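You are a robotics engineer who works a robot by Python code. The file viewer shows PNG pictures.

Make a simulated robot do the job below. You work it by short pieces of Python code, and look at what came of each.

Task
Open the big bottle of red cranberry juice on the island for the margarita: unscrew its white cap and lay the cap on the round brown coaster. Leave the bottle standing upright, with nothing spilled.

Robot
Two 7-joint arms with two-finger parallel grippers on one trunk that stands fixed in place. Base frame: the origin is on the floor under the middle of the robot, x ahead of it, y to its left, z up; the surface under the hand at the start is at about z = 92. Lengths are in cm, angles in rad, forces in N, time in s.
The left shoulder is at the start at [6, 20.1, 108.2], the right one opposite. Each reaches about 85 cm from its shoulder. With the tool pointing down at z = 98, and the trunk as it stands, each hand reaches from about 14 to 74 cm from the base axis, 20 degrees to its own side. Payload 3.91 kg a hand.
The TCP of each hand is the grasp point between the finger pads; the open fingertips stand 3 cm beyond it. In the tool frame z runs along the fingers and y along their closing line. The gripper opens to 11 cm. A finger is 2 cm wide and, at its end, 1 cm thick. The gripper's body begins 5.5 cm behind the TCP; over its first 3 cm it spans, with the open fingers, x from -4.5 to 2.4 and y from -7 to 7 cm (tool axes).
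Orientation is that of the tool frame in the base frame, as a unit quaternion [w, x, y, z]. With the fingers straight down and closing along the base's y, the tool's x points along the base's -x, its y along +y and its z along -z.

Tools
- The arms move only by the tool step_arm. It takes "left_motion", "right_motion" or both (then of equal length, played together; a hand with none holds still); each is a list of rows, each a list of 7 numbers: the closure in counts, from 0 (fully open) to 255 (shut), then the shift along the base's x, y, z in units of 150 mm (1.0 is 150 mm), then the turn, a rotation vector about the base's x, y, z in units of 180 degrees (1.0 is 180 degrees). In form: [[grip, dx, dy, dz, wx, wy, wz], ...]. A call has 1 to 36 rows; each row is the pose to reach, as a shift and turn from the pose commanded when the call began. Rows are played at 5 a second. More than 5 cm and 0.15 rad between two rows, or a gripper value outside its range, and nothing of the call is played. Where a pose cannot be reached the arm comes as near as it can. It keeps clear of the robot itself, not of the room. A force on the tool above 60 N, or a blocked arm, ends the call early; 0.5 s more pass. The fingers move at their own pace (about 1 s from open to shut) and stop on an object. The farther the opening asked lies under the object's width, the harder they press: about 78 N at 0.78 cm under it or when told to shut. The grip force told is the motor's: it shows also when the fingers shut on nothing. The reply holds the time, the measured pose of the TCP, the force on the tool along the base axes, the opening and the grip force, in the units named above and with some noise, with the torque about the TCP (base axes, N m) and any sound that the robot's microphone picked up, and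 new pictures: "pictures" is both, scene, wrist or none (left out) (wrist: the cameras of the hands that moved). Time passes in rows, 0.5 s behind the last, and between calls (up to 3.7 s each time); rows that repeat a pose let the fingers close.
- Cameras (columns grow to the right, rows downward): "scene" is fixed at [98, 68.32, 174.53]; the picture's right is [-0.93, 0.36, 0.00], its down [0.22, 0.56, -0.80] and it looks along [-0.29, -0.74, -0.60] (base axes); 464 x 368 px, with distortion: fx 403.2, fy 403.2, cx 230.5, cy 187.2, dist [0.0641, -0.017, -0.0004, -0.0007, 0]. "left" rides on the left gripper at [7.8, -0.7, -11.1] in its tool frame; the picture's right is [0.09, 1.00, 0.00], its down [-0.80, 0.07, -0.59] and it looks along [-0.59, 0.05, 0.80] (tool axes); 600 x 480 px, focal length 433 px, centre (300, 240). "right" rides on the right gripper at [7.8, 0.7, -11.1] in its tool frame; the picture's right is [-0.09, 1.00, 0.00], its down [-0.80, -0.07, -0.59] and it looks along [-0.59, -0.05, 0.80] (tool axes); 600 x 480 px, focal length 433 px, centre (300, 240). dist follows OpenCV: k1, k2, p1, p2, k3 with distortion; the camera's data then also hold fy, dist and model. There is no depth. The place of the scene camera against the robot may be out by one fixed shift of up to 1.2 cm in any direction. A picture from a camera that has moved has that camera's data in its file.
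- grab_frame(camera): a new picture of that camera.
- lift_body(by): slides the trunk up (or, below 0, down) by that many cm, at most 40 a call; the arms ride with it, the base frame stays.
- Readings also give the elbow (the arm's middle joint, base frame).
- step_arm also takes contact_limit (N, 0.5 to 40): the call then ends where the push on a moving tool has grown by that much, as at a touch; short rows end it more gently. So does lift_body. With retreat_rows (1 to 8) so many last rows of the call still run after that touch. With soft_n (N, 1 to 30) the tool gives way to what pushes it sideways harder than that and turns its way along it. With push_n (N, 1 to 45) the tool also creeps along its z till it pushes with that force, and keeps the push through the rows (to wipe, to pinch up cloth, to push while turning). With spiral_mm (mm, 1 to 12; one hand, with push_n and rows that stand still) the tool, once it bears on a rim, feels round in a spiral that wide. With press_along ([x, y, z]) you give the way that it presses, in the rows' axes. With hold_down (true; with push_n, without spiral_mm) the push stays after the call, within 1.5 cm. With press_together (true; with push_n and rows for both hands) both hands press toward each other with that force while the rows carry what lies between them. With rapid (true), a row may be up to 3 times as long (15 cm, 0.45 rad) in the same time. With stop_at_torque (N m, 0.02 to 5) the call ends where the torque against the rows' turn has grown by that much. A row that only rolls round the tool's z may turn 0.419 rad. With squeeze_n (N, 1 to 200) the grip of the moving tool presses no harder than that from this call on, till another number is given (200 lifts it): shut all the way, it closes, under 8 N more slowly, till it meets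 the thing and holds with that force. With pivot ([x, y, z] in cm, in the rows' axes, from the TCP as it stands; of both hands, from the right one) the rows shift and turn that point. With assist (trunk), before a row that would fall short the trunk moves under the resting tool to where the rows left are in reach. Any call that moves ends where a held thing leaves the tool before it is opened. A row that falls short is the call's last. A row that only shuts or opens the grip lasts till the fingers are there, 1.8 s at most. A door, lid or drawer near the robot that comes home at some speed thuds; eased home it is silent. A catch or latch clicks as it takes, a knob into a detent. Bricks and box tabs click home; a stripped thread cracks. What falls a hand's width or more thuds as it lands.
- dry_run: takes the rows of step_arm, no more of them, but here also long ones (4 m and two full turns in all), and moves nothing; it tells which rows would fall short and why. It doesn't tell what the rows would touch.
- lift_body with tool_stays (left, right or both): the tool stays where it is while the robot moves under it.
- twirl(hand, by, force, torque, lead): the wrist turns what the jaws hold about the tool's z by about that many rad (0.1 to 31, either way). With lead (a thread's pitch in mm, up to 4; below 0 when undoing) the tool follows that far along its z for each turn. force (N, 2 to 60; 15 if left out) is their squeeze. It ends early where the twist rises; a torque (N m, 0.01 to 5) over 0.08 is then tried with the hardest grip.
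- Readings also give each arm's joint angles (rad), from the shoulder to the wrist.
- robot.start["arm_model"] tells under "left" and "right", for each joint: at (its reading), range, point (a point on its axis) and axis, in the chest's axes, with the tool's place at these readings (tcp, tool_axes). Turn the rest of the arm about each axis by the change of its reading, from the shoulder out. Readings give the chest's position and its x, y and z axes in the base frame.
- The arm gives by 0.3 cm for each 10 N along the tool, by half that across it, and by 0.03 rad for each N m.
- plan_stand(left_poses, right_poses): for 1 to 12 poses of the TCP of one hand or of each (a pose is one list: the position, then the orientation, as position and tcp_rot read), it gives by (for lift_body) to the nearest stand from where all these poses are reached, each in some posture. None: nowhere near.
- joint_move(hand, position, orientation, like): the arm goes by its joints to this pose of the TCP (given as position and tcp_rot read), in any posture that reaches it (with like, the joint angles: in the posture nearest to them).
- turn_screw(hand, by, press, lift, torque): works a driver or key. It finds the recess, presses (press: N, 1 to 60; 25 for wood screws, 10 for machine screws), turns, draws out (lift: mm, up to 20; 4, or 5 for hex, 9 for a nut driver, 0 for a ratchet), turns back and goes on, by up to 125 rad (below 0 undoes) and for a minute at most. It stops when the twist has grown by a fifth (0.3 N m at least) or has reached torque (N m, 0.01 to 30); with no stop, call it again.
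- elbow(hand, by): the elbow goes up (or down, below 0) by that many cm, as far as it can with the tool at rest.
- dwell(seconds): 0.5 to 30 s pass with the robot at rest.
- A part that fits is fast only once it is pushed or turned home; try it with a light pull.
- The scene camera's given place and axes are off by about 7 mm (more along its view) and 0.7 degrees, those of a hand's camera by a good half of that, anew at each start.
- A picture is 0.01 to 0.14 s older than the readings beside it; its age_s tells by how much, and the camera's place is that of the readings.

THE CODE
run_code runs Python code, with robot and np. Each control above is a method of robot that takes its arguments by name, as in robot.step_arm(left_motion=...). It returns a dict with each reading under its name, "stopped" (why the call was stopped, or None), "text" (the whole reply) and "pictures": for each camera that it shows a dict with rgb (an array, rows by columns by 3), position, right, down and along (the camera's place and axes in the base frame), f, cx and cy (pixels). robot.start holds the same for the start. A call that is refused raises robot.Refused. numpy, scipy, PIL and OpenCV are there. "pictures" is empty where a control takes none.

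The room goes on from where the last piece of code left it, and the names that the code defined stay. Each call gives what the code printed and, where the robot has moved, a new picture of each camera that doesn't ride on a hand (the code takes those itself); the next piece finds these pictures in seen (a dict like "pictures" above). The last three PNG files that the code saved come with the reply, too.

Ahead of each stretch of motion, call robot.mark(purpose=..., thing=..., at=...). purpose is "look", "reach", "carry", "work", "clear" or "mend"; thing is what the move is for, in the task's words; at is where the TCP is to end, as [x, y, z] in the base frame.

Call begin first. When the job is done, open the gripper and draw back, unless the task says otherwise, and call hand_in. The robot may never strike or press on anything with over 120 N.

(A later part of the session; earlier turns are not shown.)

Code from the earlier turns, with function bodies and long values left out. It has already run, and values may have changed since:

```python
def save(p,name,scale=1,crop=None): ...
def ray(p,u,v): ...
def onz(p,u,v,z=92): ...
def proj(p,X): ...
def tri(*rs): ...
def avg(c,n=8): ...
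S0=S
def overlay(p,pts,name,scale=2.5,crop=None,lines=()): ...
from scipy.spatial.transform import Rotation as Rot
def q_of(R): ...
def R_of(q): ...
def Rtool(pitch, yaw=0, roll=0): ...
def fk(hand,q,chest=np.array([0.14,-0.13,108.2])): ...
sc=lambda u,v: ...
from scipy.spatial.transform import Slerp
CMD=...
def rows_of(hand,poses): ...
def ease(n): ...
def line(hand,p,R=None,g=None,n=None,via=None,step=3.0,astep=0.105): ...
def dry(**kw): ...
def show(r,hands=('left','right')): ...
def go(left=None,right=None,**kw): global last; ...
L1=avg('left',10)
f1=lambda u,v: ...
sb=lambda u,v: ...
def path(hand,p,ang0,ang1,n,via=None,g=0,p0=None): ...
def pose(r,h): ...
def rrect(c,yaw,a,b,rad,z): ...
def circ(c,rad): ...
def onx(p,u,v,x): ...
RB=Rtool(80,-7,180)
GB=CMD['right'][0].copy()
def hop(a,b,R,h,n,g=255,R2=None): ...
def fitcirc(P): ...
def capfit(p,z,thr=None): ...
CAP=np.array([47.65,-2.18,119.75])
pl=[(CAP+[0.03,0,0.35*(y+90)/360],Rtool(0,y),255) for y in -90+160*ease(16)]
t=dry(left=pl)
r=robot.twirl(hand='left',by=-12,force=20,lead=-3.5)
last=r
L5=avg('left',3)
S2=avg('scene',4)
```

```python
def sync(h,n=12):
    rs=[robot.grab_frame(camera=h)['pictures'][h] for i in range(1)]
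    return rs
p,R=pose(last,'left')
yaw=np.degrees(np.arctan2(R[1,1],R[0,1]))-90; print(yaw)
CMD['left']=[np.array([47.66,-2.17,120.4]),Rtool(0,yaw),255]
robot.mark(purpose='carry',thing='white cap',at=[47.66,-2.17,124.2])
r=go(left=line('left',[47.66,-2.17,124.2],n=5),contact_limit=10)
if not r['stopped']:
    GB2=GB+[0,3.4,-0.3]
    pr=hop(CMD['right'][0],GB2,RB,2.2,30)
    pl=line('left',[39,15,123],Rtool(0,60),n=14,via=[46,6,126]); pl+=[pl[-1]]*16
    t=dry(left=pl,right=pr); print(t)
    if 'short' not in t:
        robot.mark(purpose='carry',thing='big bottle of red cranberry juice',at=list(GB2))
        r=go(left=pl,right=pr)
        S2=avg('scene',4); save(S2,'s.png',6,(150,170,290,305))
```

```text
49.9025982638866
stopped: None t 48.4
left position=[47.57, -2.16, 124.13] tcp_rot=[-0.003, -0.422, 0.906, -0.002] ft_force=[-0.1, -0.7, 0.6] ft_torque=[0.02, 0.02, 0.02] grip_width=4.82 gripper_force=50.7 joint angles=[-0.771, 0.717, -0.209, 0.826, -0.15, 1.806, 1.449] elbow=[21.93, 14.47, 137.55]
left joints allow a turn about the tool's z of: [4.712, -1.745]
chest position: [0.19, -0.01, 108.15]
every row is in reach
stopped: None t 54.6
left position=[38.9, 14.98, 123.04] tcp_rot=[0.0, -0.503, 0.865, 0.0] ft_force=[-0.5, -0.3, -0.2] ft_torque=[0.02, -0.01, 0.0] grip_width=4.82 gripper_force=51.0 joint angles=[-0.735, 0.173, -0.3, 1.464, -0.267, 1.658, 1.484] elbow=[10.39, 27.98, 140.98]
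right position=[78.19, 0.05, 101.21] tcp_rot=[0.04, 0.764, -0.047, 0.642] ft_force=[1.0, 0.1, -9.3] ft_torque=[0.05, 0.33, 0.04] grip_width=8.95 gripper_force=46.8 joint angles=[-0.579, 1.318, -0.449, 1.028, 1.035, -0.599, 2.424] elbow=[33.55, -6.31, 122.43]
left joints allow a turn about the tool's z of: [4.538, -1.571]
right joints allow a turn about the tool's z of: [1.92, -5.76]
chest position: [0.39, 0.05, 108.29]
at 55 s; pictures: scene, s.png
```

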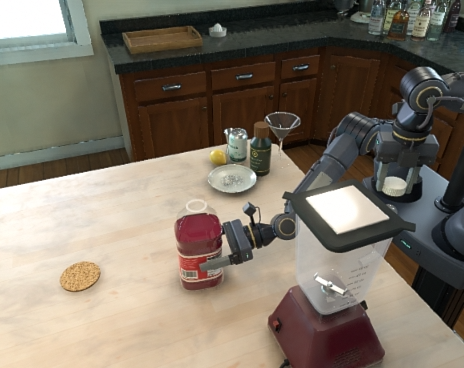

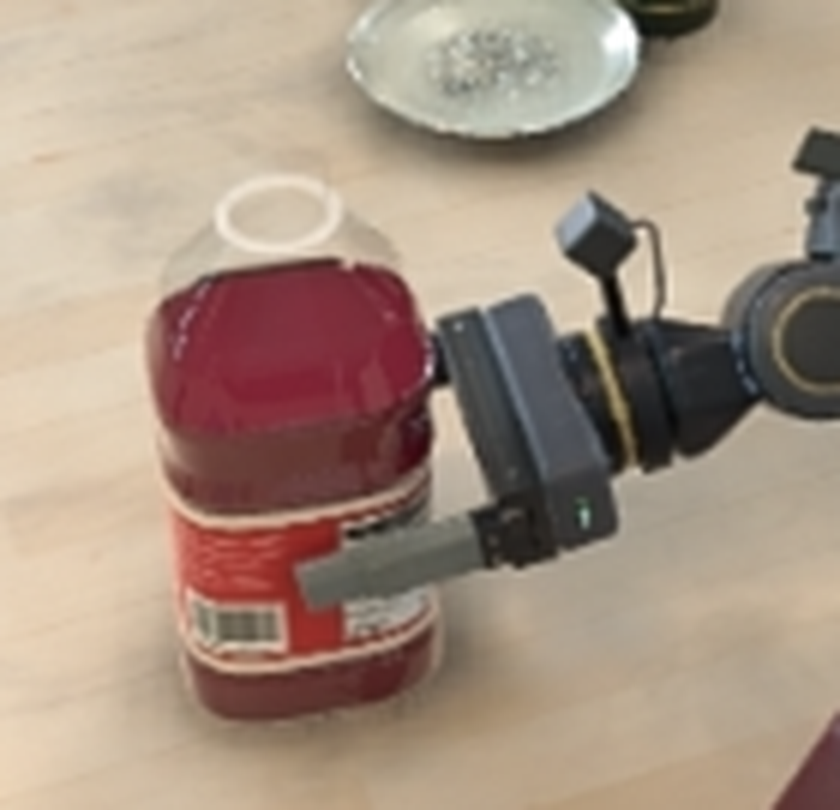

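```python
robot.mark(purpose='clear',thing='big bottle of red cranberry juice',at=[58,-16,108])
g=GB2+[0,0,-0.15]
r=go(right=[(g,RB,255),(g,RB,0)])
back=g-11*np.array([np.cos(np.radians(-7)),np.sin(np.radians(-7)),0])+[0,0,1]
from scipy.interpolate import PchipInterpolator
def spline(hand,wps,n):
    # wps: list of (p,R,g); smooth through all
    P=[CMD[hand][0]]+[np.array(w[0],float) for w in wps]; Rs=[CMD[hand][1]]+[w[1] for w in wps]
    d=np.r_[0,np.cumsum([max(np.linalg.norm(P[i+1]-P[i]),Rot.from_matrix(Rs[i+1]@Rs[i].T).magnitude()*30,1e-3) for i in range(len(wps))])]
    f=PchipInterpolator(d,np.array(P)); sl=Slerp(d,Rot.from_matrix(Rs)); out=[]
    for s in np.clip(ease(n)*d[-1],0,d[-1]):
        k=min(len(wps)-1,max(0,np.searchsorted(d,s)-1)); out.append((f(s),sl(s).as_matrix(),wps[k][2]))
    return out
if r['right_grip_width']>10.7:
    pr=spline('right',[((g+back)/2,RB,0),(back,RB,0),([58,-16,108],Rtool(83,5,180),0)],16)
    pl=line('left',[40,12,99],Rtool(0,70),n=16)
    t=dry(left=pl,right=pr); print(t)
    if 'short' not in t:
        r=go(left=pl,right=pr)
        R5=avg('right',6); overlay(R5,[],'r.png',2,(0,0,600,330),[circ([108.76,-12.3,92.4],4.86)])
        L5=avg('left',3); save(L5,'l.png',2,(0,0,600,330))
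```

```text
stopped: None t 55.4
right position=[78.12, 0.04, 101.03] tcp_rot=[0.04, 0.764, -0.047, 0.642] ft_force=[0.3, 0.1, -0.4] ft_torque=[-0.01, 0.0, 0.0] grip_width=10.95 gripper_force=0.0 joint angles=[-0.576, 1.326, -0.447, 1.019, 1.033, -0.599, 2.424] elbow=[33.35, -6.12, 122.12]
right joints allow a turn about the tool's z of: [1.92, -5.76]
chest position: [0.18, 0.11, 108.22]
every row is in reach
stopped: None t 59.2
left position=[39.96, 11.77, 99.13] tcp_rot=[-0.002, -0.575, 0.818, -0.001] ft_force=[0.4, -0.1, -0.4] ft_torque=[-0.02, -0.01, 0.0] grip_width=4.82 gripper_force=51.3 joint angles=[-0.618, 0.459, -0.356, 1.946, -0.229, 0.874, 1.67] elbow=[18.46, 22.28, 139.54]
right position=[57.79, -15.98, 108.02] tcp_rot=[-0.026, 0.749, 0.032, 0.661] ft_force=[-0.3, -0.7, -0.2] ft_torque=[0.01, 0.0, 0.03] grip_width=10.95 gripper_force=0.1 joint angles=[-0.176, 0.532, -0.093, 2.129, 0.065, -0.942, 2.803] elbow=[22.88, -27.52, 136.51]
left joints allow a turn about the tool's z of: [5.411, -2.443]
right joints allow a turn about the tool's z of: [2.443, -6.283]
chest position: [0.13, -0.04, 108.24]
at 59 s; pictures: scene, r.png, l.png
```

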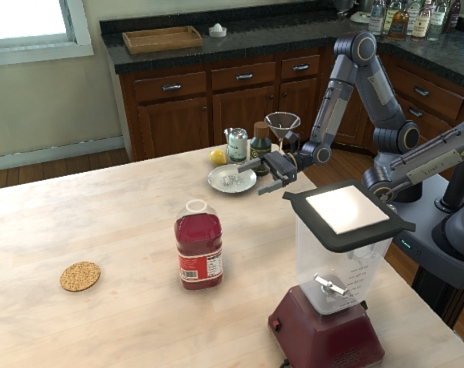

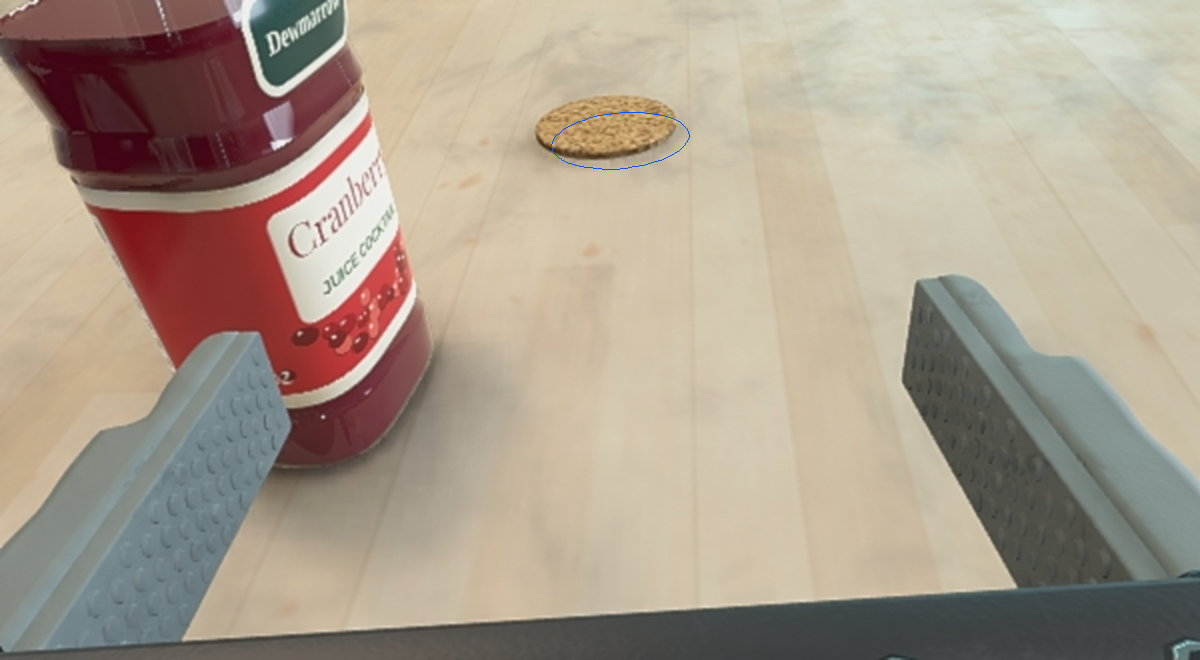

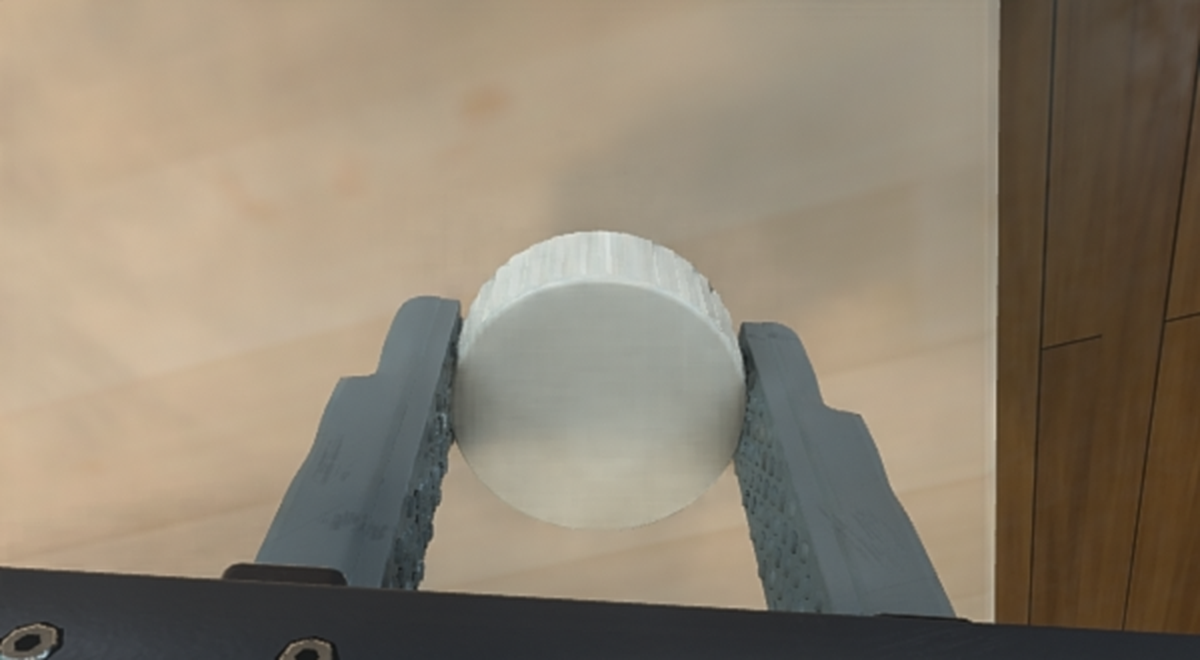

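```python
robot.mark(purpose='carry',thing='white cap',at=[40,12,95.2])
Rl=CMD['left'][1]
r=go(left=[(np.array([40,12,z]),Rl,255) for z in (98,97,96.3,95.9,95.6,95.4,95.2,95.0,94.8)],contact_limit=3,squeeze_n=20)
PARK=np.array(r['left_position']); print(PARK)
L5=avg('left',3); save(L5,'l.png',2,(0,0,600,330))
print('jar handle',tri(ray(L1,*f1(950,400)),ray(S0,366,258)))
```

```text
stopped: None t 61.8
left position=[39.96, 11.84, 94.95] tcp_rot=[-0.002, -0.575, 0.818, -0.001] ft_force=[0.1, -0.6, 2.5] ft_torque=[-0.04, -0.04, 0.03] grip_width=4.82 gripper_force=26.1 joint angles=[-0.579, 0.546, -0.356, 1.99, -0.223, 0.738, 1.662] elbow=[20.57, 21.0, 138.8]
left joints allow a turn about the tool's z of: [5.411, -2.443]
chest position: [0.13, -0.05, 108.25]
[39.96 11.84 94.95]
jar handle (array([ 52.97,  27.5 , 116.09]), [np.float64(0.9614679869650703), np.float64(0.9614679869650742)])
at 62 s; pictures: scene, l.png
```

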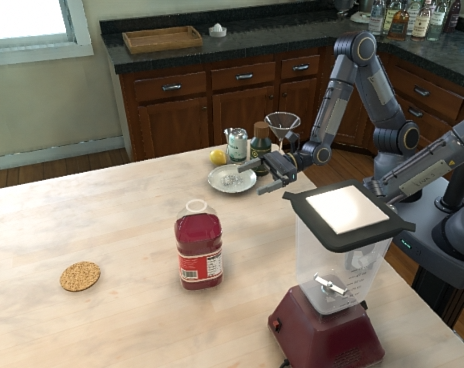

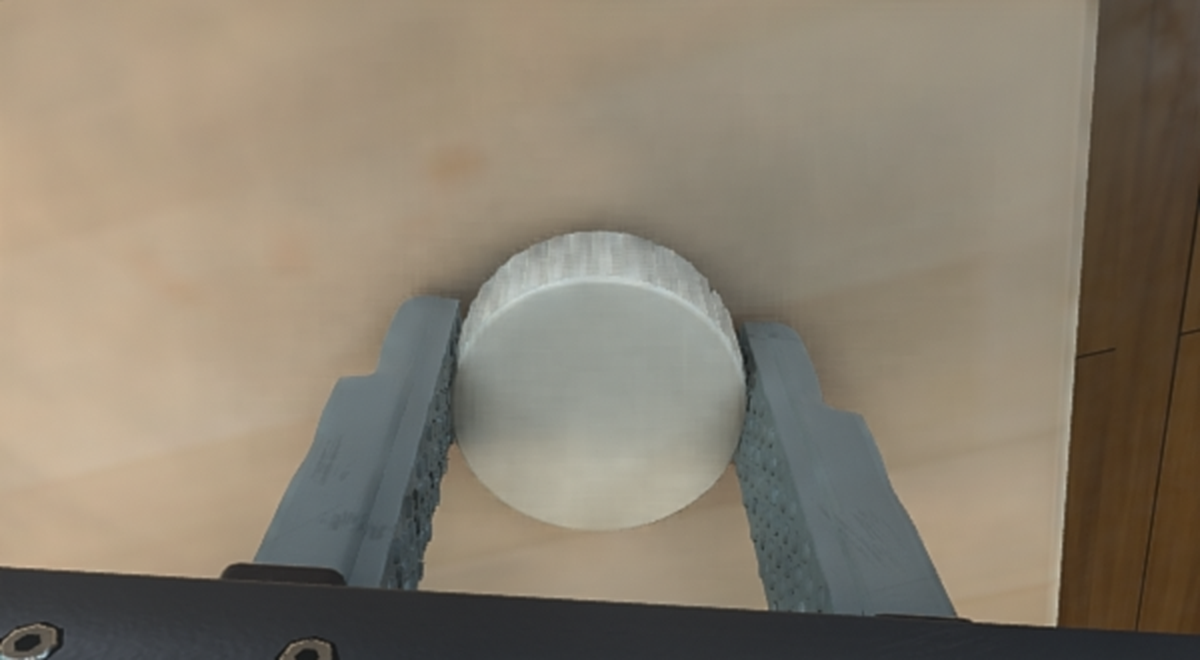

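```python
PARK=np.array([40,12,94.9])
robot.mark(purpose='reach',thing='ice scoop (to reach the round brown coaster)',at=[44,49,95.5])
pl=[(PARK,Rl,85)]
pl+=spline('left',[([39.8,13,101],Rtool(0,70),85),([37,30,107],Rtool(0,76),85),([39,47,105],Rtool(0,85),85)],18)
t=dry(left=pl); print(t)
if 'short' not in t:
    r=go(left=pl); L6=avg('left',8); save(L6,'l.png',2.4,(0,0,600,330))
```

```text
every row is in reach
stopped: None t 66.8
left position=[38.9, 46.97, 105.17] tcp_rot=[-0.002, -0.677, 0.736, 0.0] ft_force=[0.6, -0.2, 0.5] ft_torque=[0.02, -0.01, 0.0] grip_width=7.3 gripper_force=0.2 joint angles=[-0.028, 0.281, -0.7, 1.58, -0.108, 1.14, 0.89] elbow=[15.4, 31.25, 138.85]
left joints allow a turn about the tool's z of: [4.014, -2.967]
chest position: [0.24, 0.06, 108.13]
at 67 s; pictures: scene, l.png
```

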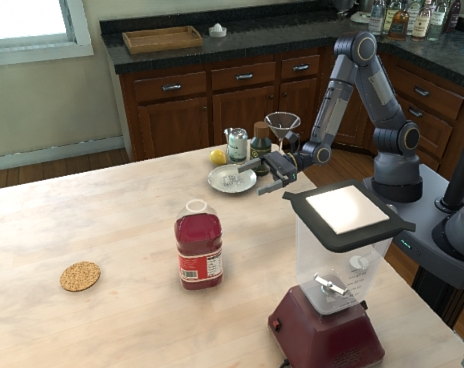

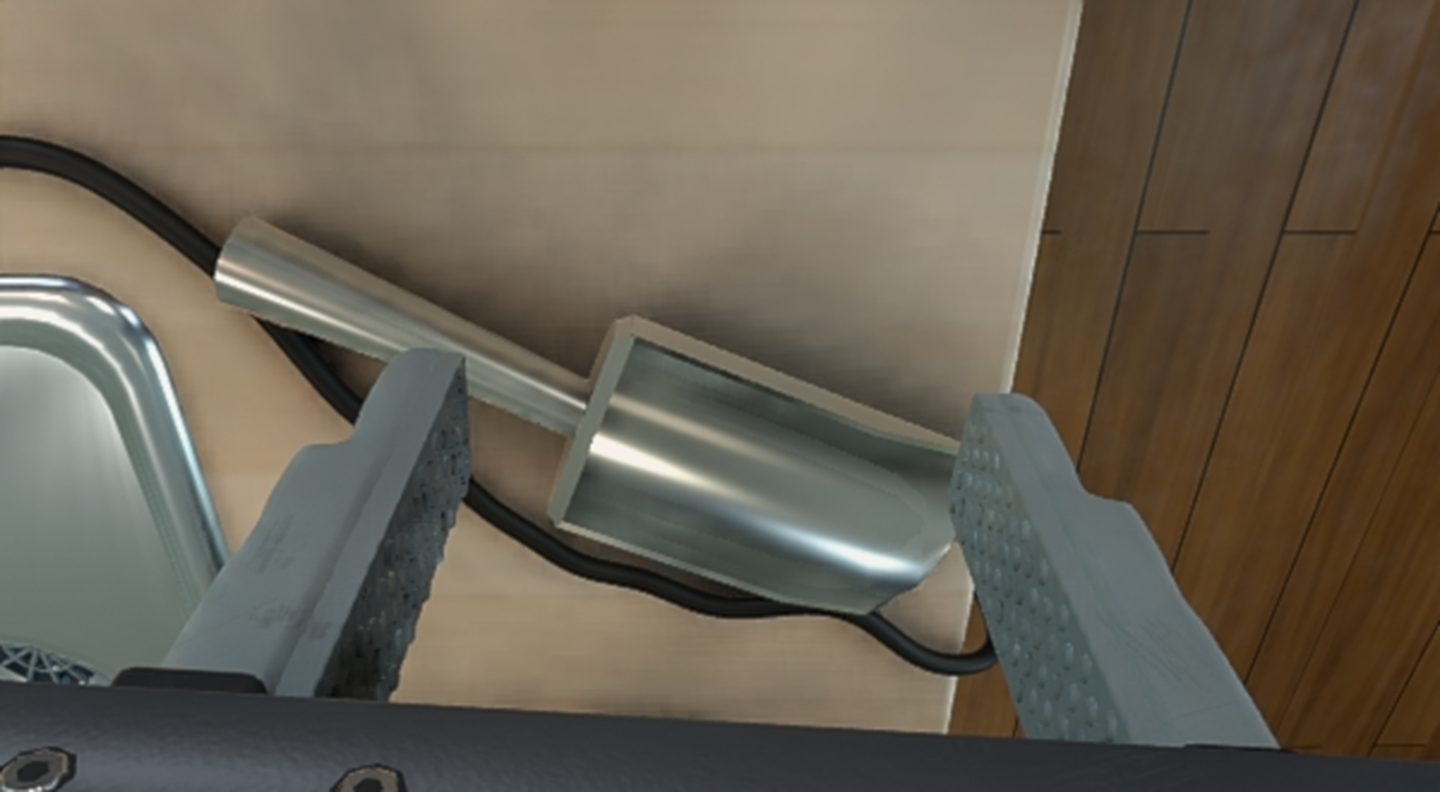

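```python
f6=lambda u,v:(u/2.4-.5,v/2.4-.5)
for n,uv,z in [('hend',(230,258),93.1),('hstart',(580,405),93.7),('b1',(632,330),95.2),('b2',(555,522),95.2),('far',(865,612),94.5),('tip',(950,530),92.3)]: print(n,onz(L6,*f6(*uv),z))
robot.mark(purpose='reach',thing='ice scoop (to reach the round brown coaster)',at=[43.5,49.5,95.5])
pl=line('left',[43.6,49.5,103.5],Rtool(0,160),85)
t=dry(left=pl+[([43.6,49.5,95.3],Rtool(0,160),85)]); print(t)
if 'short' not in t:
    r=go(left=pl); L7=avg('left',8); save(L7,'l.png',3.5,(130,0,470,320))
```

```text
hend [49.95 47.16 93.1 ]
hstart [42.26 50.48 93.7 ]
b1 [40.8  47.95 95.2 ]
b2 [42.88 52.85 95.2 ]
far [35.02 56.13 94.5 ]
tip [32.52 54.96 92.3 ]
every row is in reach
stopped: None t 69.9
left position=[43.49, 49.38, 103.48] tcp_rot=[0.0, 0.985, -0.172, 0.001] ft_force=[0.7, 0.0, -0.5] ft_torque=[0.0, -0.01, -0.02] grip_width=7.3 gripper_force=0.1 joint angles=[-0.079, 0.529, -0.944, 1.389, 0.183, 1.175, 2.002] elbow=[23.1, 28.91, 136.17]
left joints allow a turn about the tool's z of: [5.411, -1.571]
chest position: [0.27, 0.06, 108.14]
at 70 s; pictures: scene, l.png
```

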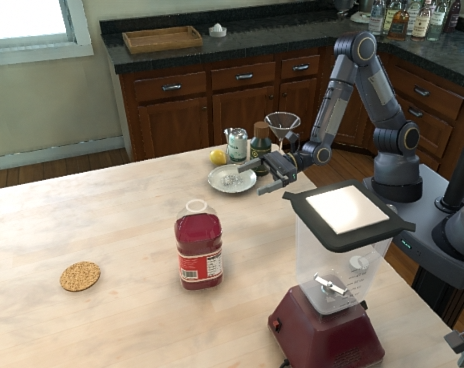

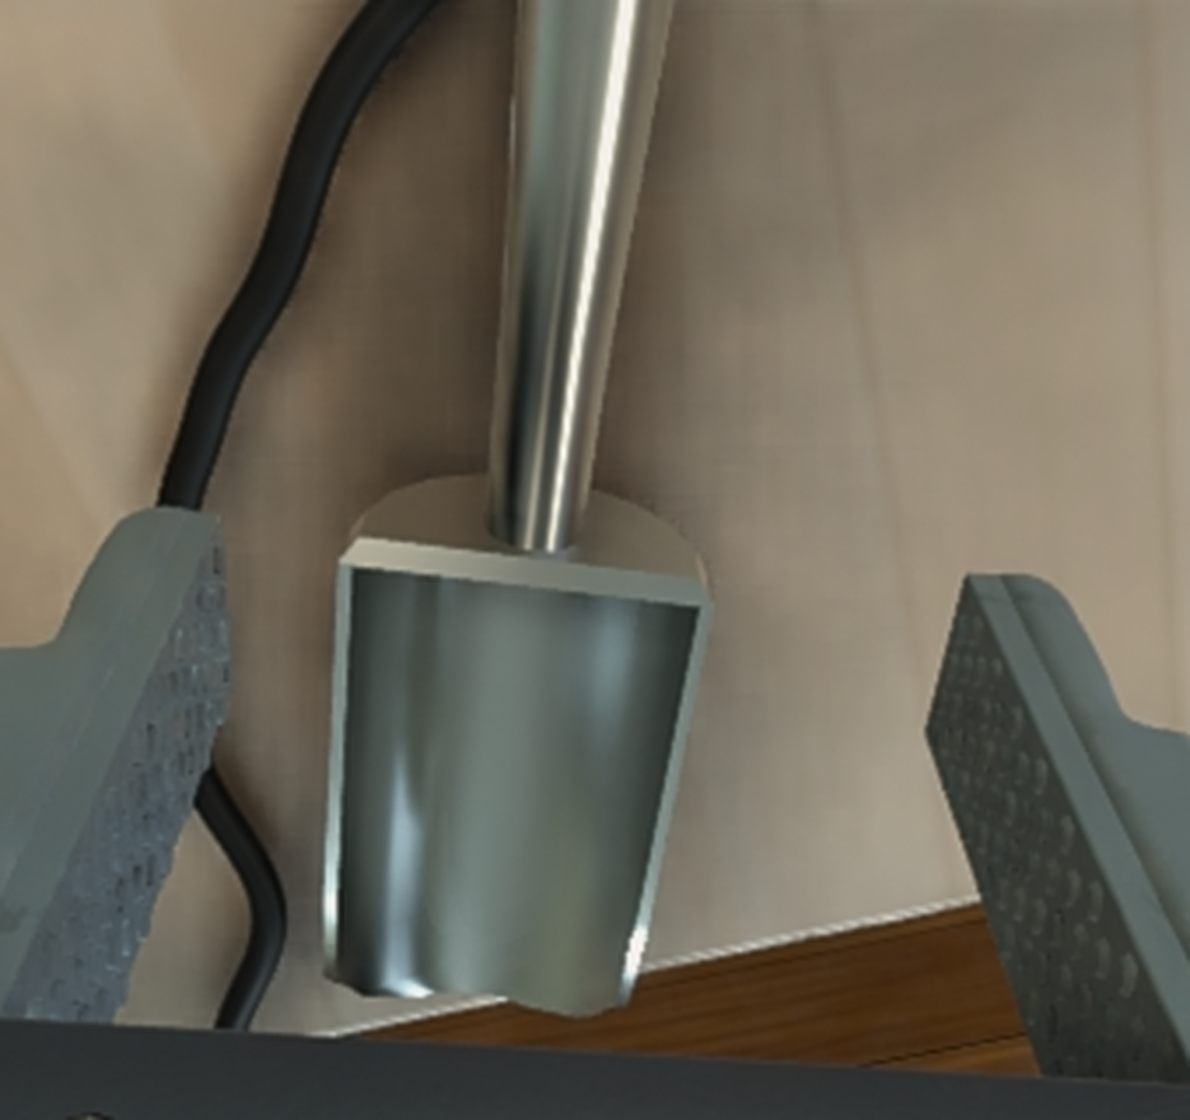

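```python
f7=lambda u,v:(130+u/3.5-.5,v/3.5-.5)
f1b=lambda u,v:(245+u/7-.5,80+v/7-.5)
a=tri(ray(L6,*f6(562,520)),ray(L7,*f7(352,568))); b=tri(ray(L6,*f6(636,337)),ray(L7,*f7(700,606))); print(a,b,np.linalg.norm(a[0]-b[0]))
print('hstart',tri(ray(L6,*f6(588,408)),ray(L7,*f7(537,520))))
print('hend',tri(ray(L6,*f6(232,258)),ray(L1,*f1b(110,203))))
for uv,z in [((516,20),93.1),((673,20),93.1),((490,480),93.7),((592,480),93.7)]: print(onz(L7,*f7(*uv),z))
for uv in [(255,216),(219,298)]: print(onz(L6,*f6(*uv),93.1))
save(L6,'l.png',7,(220,115,410,270))
```

```text
(array([42.7 , 53.11, 94.92]), [np.float64(0.13103830965537128), np.float64(0.13103830965537408)]) (array([40.7 , 48.45, 94.68]), [np.float64(0.13139218187300428), np.float64(0.13139218187299376)]) 5.07363598984101
hstart (array([42.08, 50.65, 93.56]), [np.float64(0.02502333545922743), np.float64(0.025023335459240376)])
hend (array([50.51, 47.59, 91.87]), [np.float64(0.02582089694047567), np.float64(0.02582089694046981)])
[48.46 49.1  93.1 ]
[47.95 47.18 93.1 ]
[42.91 51.14 93.7 ]
[42.52 49.7  93.7 ]
[49.14 46.22 93.1 ]
[50.46 48.09 93.1 ]
at 70 s; pictures: l.png
```

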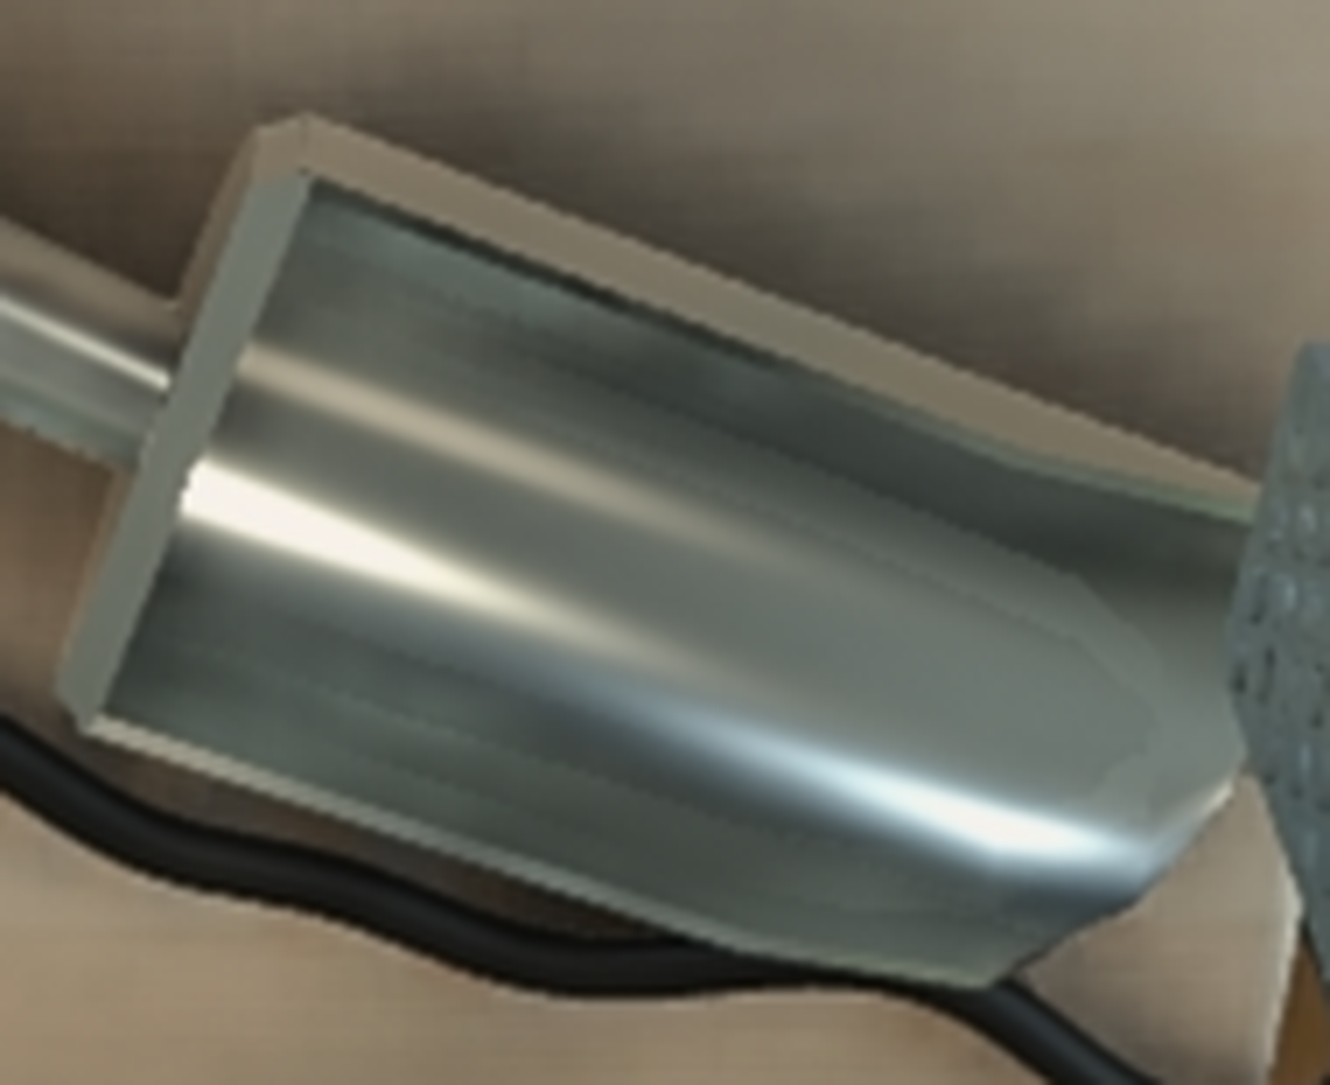

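```python
RS=Rtool(0,157)
robot.mark(purpose='look',thing='ice scoop (room for the white cap)',at=[39.3,51.8,96.3])
r=go(left=line('left',[39.3,51.8,99.2],RS,255,via=[39.5,51.7,103.5],n=6),squeeze_n=20)
r=go(left=[(np.array([39.3,51.8,z]),RS,255) for z in np.arange(98.8,96.2,-0.25)],contact_limit=2.5)
L8=avg('left',4); save(L8,'l.png',3.5,(130,0,470,320))
```

```text
stopped: None t 71.5
left position=[39.37, 51.68, 99.19] tcp_rot=[-0.001, 0.98, -0.197, 0.001] ft_force=[0.0, 0.4, 0.8] ft_torque=[0.01, 0.0, -0.02] grip_width=5.22 gripper_force=0.2 joint angles=[0.021, 0.51, -0.925, 1.52, 0.192, 1.033, 1.843] elbow=[22.76, 30.65, 135.93]
left joints allow a turn about the tool's z of: [5.236, -1.745]
chest position: [0.25, 0.06, 108.14]
stopped: stopped in row 6 (left hand): the force on the tool changed by as much as was asked; the commanded pose now lies on the row's line, as far along as the tool got t 73.3
left position=[39.17, 51.7, 98.12] tcp_rot=[-0.001, 0.98, -0.197, 0.002] ft_force=[-0.6, -1.0, 0.5] ft_torque=[-0.02, 0.02, 0.0] grip_width=2.5 gripper_force=0.0 joint angles=[0.038, 0.524, -0.915, 1.532, 0.208, 1.004, 1.831] elbow=[22.71, 30.79, 135.75]
left joints allow a turn about the tool's z of: [5.236, -1.745]
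chest position: [0.25, 0.06, 108.13]
stopped in row 6 (left hand): the force on the tool changed by as much as was asked; the commanded pose now lies on the row's line, as far along as the tool got
at 74 s; pictures: scene, l.png
```

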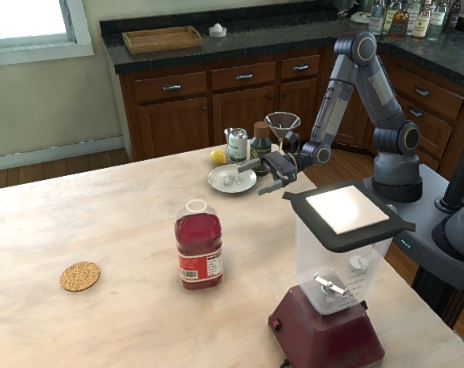

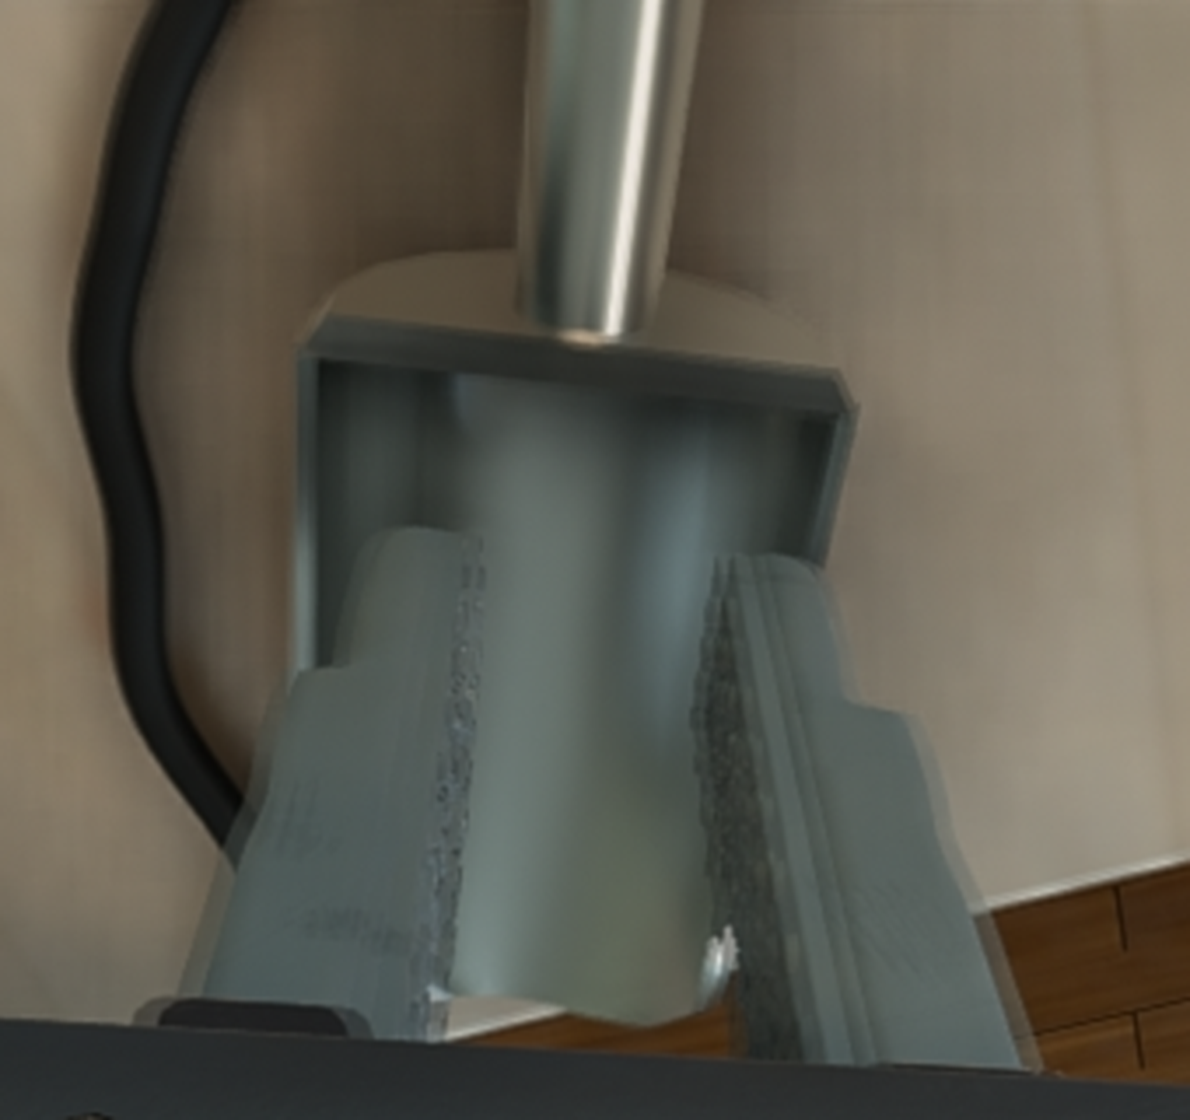

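```python
CMD['left']=[np.array([39.3,51.8,98.1]),RS,255]
r=go(left=[(np.array([39.35,51.9,98.5]),RS,255)],squeeze_n=200)
r=go(left=[(np.array([39.35,51.9,z]),RS,255) for z in np.arange(98.3,96.2,-0.2)],contact_limit=3)
L8=avg('left',2); save(L8,'l.png',3.5,(130,0,470,320))
```

```text
stopped: None t 75.2
left position=[39.28, 51.87, 98.56] tcp_rot=[0.0, 0.98, -0.197, 0.003] ft_force=[0.8, 0.2, -0.3] ft_torque=[0.02, 0.02, -0.02] grip_width=0.0 gripper_force=40.4 joint angles=[0.037, 0.517, -0.916, 1.525, 0.206, 1.014, 1.831] elbow=[22.51, 31.05, 135.72]
left joints allow a turn about the tool's z of: [5.236, -1.745]
chest position: [0.25, 0.06, 108.14]
stopped: None t 77.7
left position=[39.24, 51.74, 96.34] tcp_rot=[0.0, 0.981, -0.196, 0.003] ft_force=[1.4, 0.3, -0.7] ft_torque=[-0.01, -0.01, 0.0] grip_width=0.0 gripper_force=40.6 joint angles=[0.068, 0.552, -0.894, 1.552, 0.234, 0.958, 1.812] elbow=[23.79, 31.15, 134.72]
left joints allow a turn about the tool's z of: [5.411, -1.745]
chest position: [0.26, 0.06, 108.14]
at 78 s; pictures: scene, l.png
```

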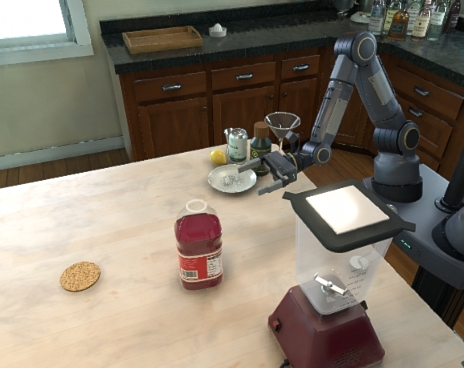

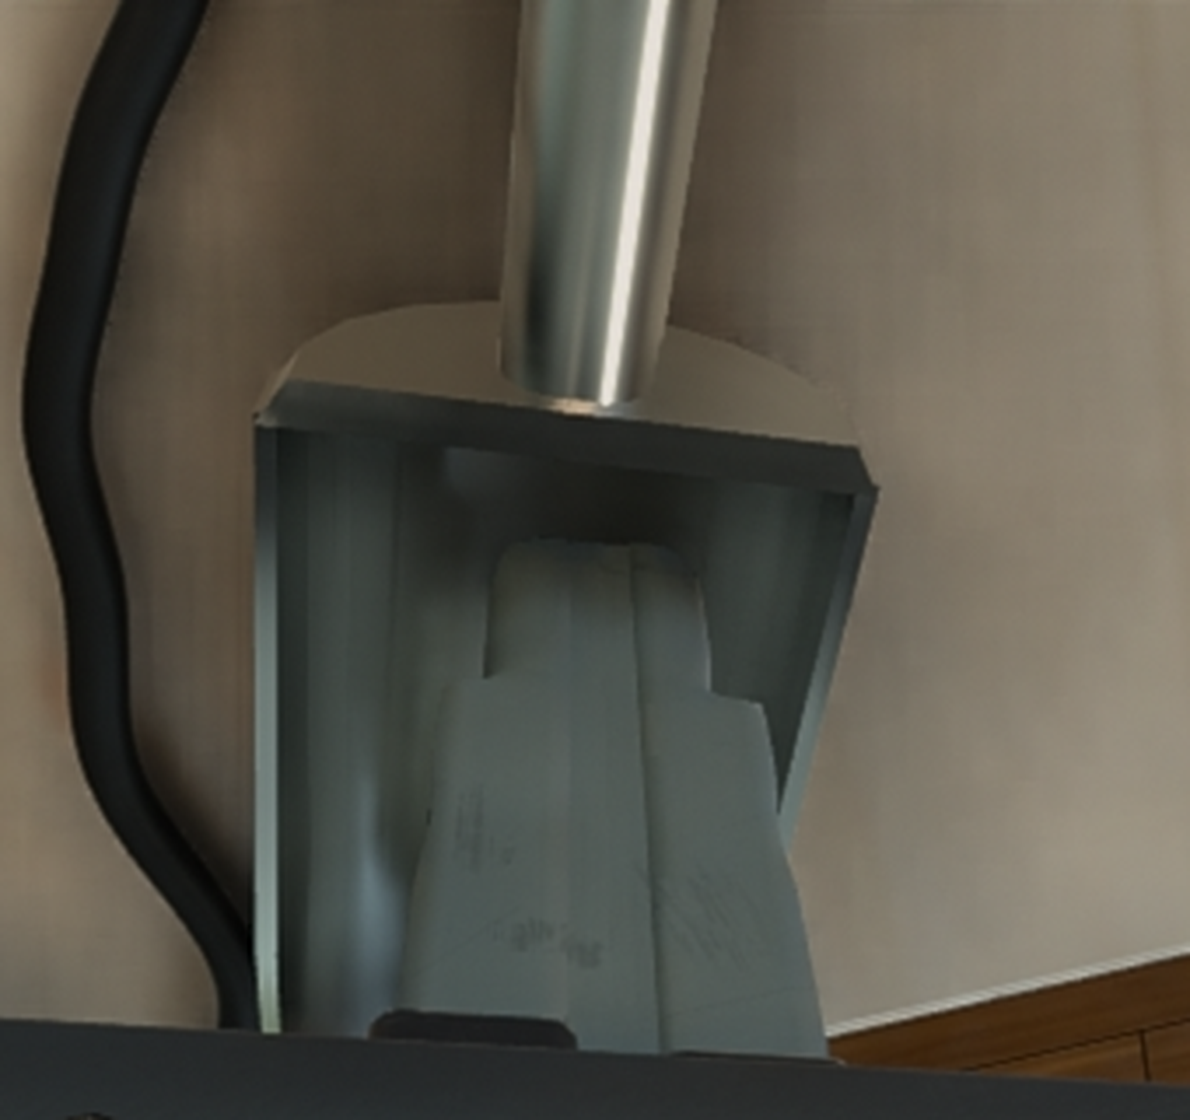

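```python
for uv,z in [((525,20),93.3),((713,20),93.3),((502,330),93.55),((663,330),93.55)]: print(onz(L8,*f7(*uv),z))
print(tri(ray(L6,*f6(562,520)),ray(L8,*f7(277,430))),tri(ray(L6,*f6(636,337)),ray(L8,*f7(855,493))))
SG=np.array([43.85,49.95,95.35])
robot.mark(purpose='reach',thing='ice scoop (to reach the round brown coaster)',at=list(SG))
pl=[(np.array(p),RS,g) for p,g in [([39.35,51.9,97.2],255),([39.5,51.85,98.6],255),([40.5,51.4,99.6],172),([42.2,50.7,99.9],172),([43.5,50.1,99.5],172),([43.85,49.95,98.7],172),([43.85,49.95,98.0],172)]]
r=go(left=pl)
L9=avg('left',2); save(L9,'l0.png',2.5,(130,0,470,320))
if r['left_grip_width']>3.3:
    r=go(left=line('left',SG,n=4),contact_limit=6)
    L9=avg('left',2); save(L9,'l.png',2.5,(130,0,470,320))
```

```text
[45.09 50.45 93.3 ]
[44.61 48.95 93.3 ]
[42.79 51.47 93.55]
[42.34 50.06 93.55]
(array([42.82, 53.53, 94.24]), [np.float64(0.11203762600000727), np.float64(0.11203762600002658)]) (array([40.7 , 48.62, 94.3 ]), [np.float64(0.1549408827723694), np.float64(0.15494088277236973)])
stopped: None t 79.5
left position=[43.75, 49.88, 97.91] tcp_rot=[-0.001, 0.98, -0.197, 0.002] ft_force=[0.7, 0.1, 0.0] ft_torque=[0.03, -0.03, -0.01] grip_width=3.61 gripper_force=0.0 joint angles=[0.009, 0.606, -0.885, 1.442, 0.237, 1.04, 1.911] elbow=[25.29, 29.89, 134.62]
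left joints allow a turn about the tool's z of: [5.411, -1.571]
chest position: [0.27, 0.06, 108.14]
stopped: None t 81.1
left position=[43.68, 49.79, 95.26] tcp_rot=[0.0, 0.98, -0.197, 0.003] ft_force=[0.2, -0.5, -1.0] ft_torque=[-0.02, 0.0, -0.02] grip_width=3.61 gripper_force=0.0 joint angles=[0.044, 0.646, -0.86, 1.468, 0.265, 0.976, 1.89] elbow=[26.41, 30.38, 133.46]
left joints allow a turn about the tool's z of: [5.585, -1.571]
chest position: [0.27, 0.06, 108.14]
at 81 s; pictures: scene, l0.png, l.png
```

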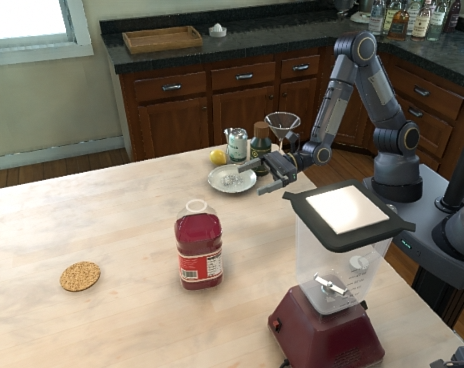

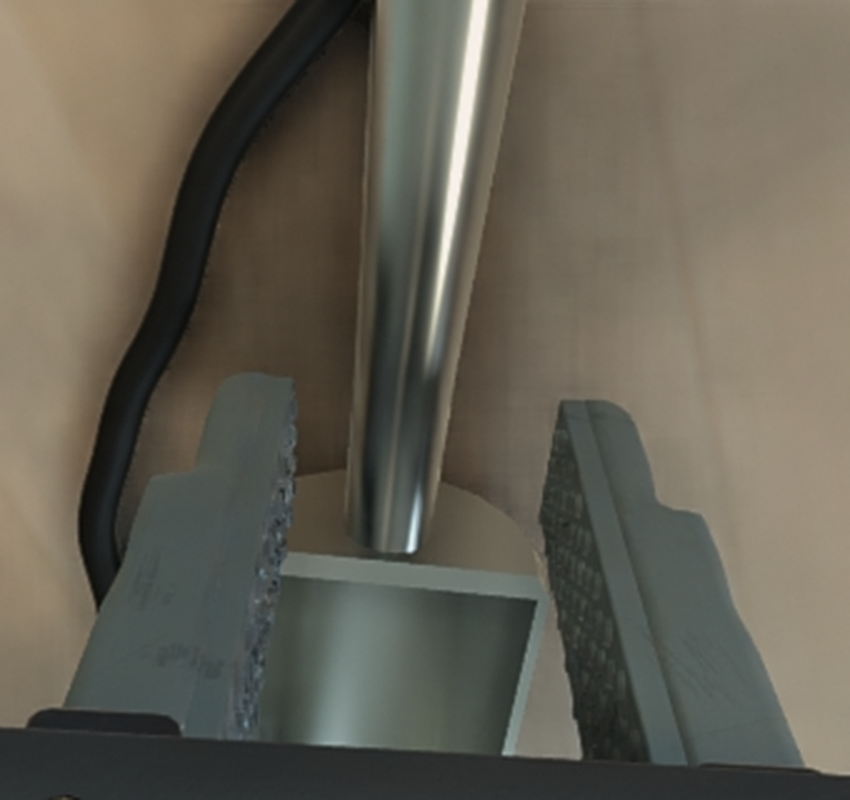

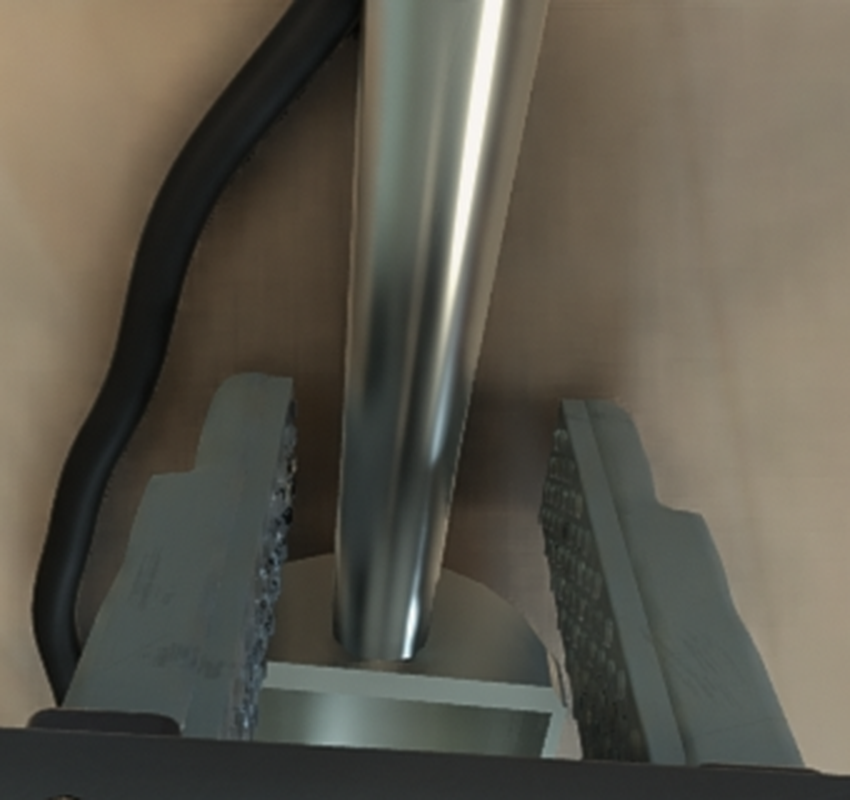

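```python
SG=SG+[0.08,0.18,0]
r=go(left=[(SG,RS,172),(SG,RS,255)],squeeze_n=50)
if r['left_grip_width']>1.0:
    robot.mark(purpose='carry',thing='ice scoop (to reach the round brown coaster)',at=[42,-2,108])
    r=go(left=[(SG+[0,0,d],RS,255) for d in (0.2,0.5,1,1.5,2,2.5)],contact_limit=7)
L9=avg('left',2); save(L9,'l.png',2,(0,0,600,330))
```

```text
stopped: None t 82.7
left position=[43.8, 49.93, 95.35] tcp_rot=[0.001, 0.98, -0.198, 0.001] ft_force=[-0.3, 0.7, 1.2] ft_torque=[-0.01, 0.02, -0.02] grip_width=1.52 gripper_force=46.9 joint angles=[0.051, 0.649, -0.857, 1.457, 0.267, 0.986, 1.888] elbow=[26.33, 30.34, 133.33]
left joints allow a turn about the tool's z of: [5.585, -1.571]
chest position: [0.27, 0.06, 108.14]
stopped: None t 84.3
left position=[43.91, 50.07, 97.92] tcp_rot=[0.001, 0.98, -0.198, 0.001] ft_force=[0.2, -0.3, -0.9] ft_torque=[-0.02, -0.02, 0.0] grip_width=1.52 gripper_force=46.9 joint angles=[0.019, 0.613, -0.88, 1.429, 0.241, 1.049, 1.906] elbow=[25.48, 30.14, 134.2]
left joints allow a turn about the tool's z of: [5.411, -1.571]
chest position: [0.27, 0.06, 108.14]
at 84 s; pictures: scene, l.png
```

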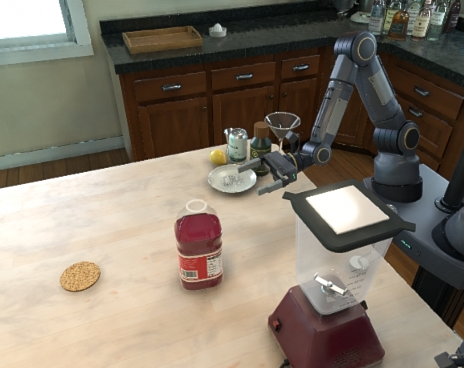

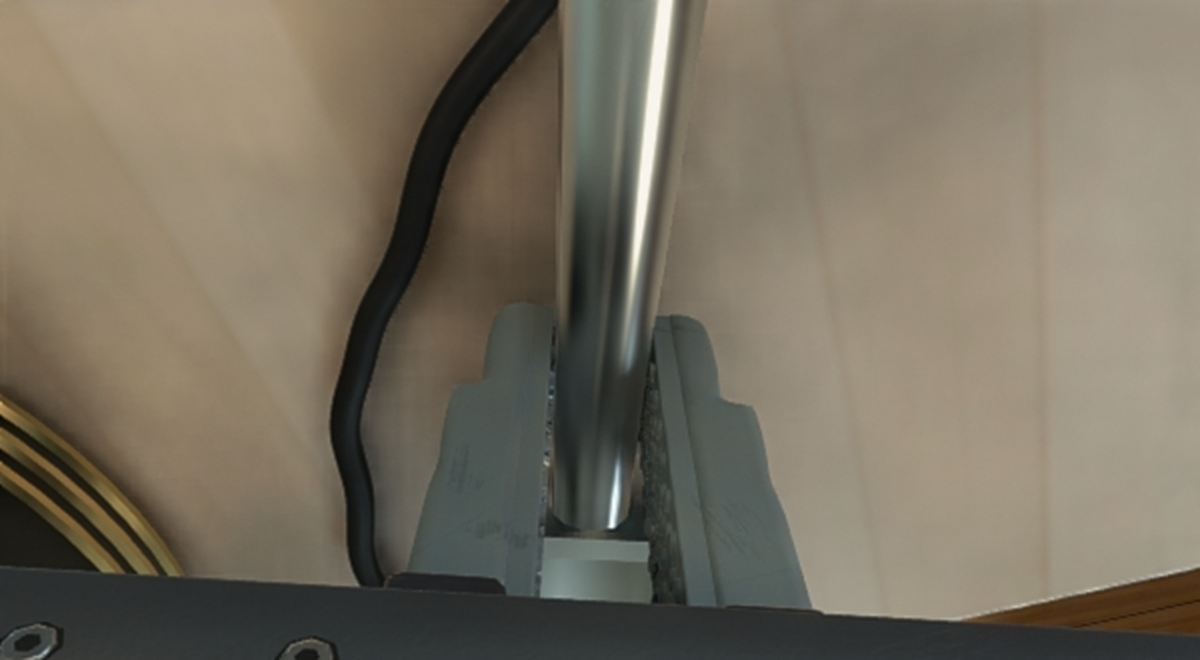

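```python
HO=np.array([51,-3,112.]); RHO=Rtool(0,45)
dh=np.array([np.cos(np.pi/4),np.sin(np.pi/4),0])
RR=Rtool(100.5,45,180)
hend=HO-6.7*dh+[0,0,-2.25]
RG=hend-0.25*RR[:,2]
PRE=RG-5.5*RR[:,2]
pl=spline('left',[([42,48,104],Rtool(0,152),255),([36.5,33,110],Rtool(0,130),255),([39,8,112],Rtool(0,92),255),(HO,RHO,255)],26)
pr=line('right',PRE,RR,150,n=22); pr+=[pr[-1]]*4
t=dry(left=pl+[pl[-1]],right=pr+[(RG,RR,150)]); print(t)
if 'short' not in t:
    robot.mark(purpose='carry',thing='ice scoop (to reach the round brown coaster)',at=list(HO))
    r=go(left=pl,right=pr)
    R6=avg('right',6); overlay(R6,[hend],'r.png',2.4,(0,0,600,330)); S3=avg('scene',6); save(S3,'s.png',6,(240,120,400,270))
```

```text
every row is in reach
stopped: None t 90.7
left position=[51.01, -3.04, 112.09] tcp_rot=[-0.002, -0.382, 0.924, -0.002] ft_force=[0.1, 0.5, -1.6] ft_torque=[-0.02, 0.04, 0.0] grip_width=1.52 gripper_force=46.7 joint angles=[-0.731, 0.801, -0.279, 1.07, -0.099, 1.466, 1.321] elbow=[24.21, 12.97, 135.9]
right position=[42.2, -11.65, 108.82] tcp_rot=[-0.291, 0.592, 0.241, 0.712] ft_force=[-0.4, -0.1, 0.4] ft_torque=[0.01, -0.02, -0.03] grip_width=4.69 gripper_force=0.0 joint angles=[0.578, 0.525, 0.33, 2.44, -1.115, -1.271, 3.0] elbow=[20.2, -39.02, 132.6]
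left joints allow a turn about the tool's z of: [4.712, -2.094]
right joints allow a turn about the tool's z of: [0.0, -6.109]
chest position: [0.24, -0.03, 108.08]
at 91 s; pictures: scene, r.png, s.png
```

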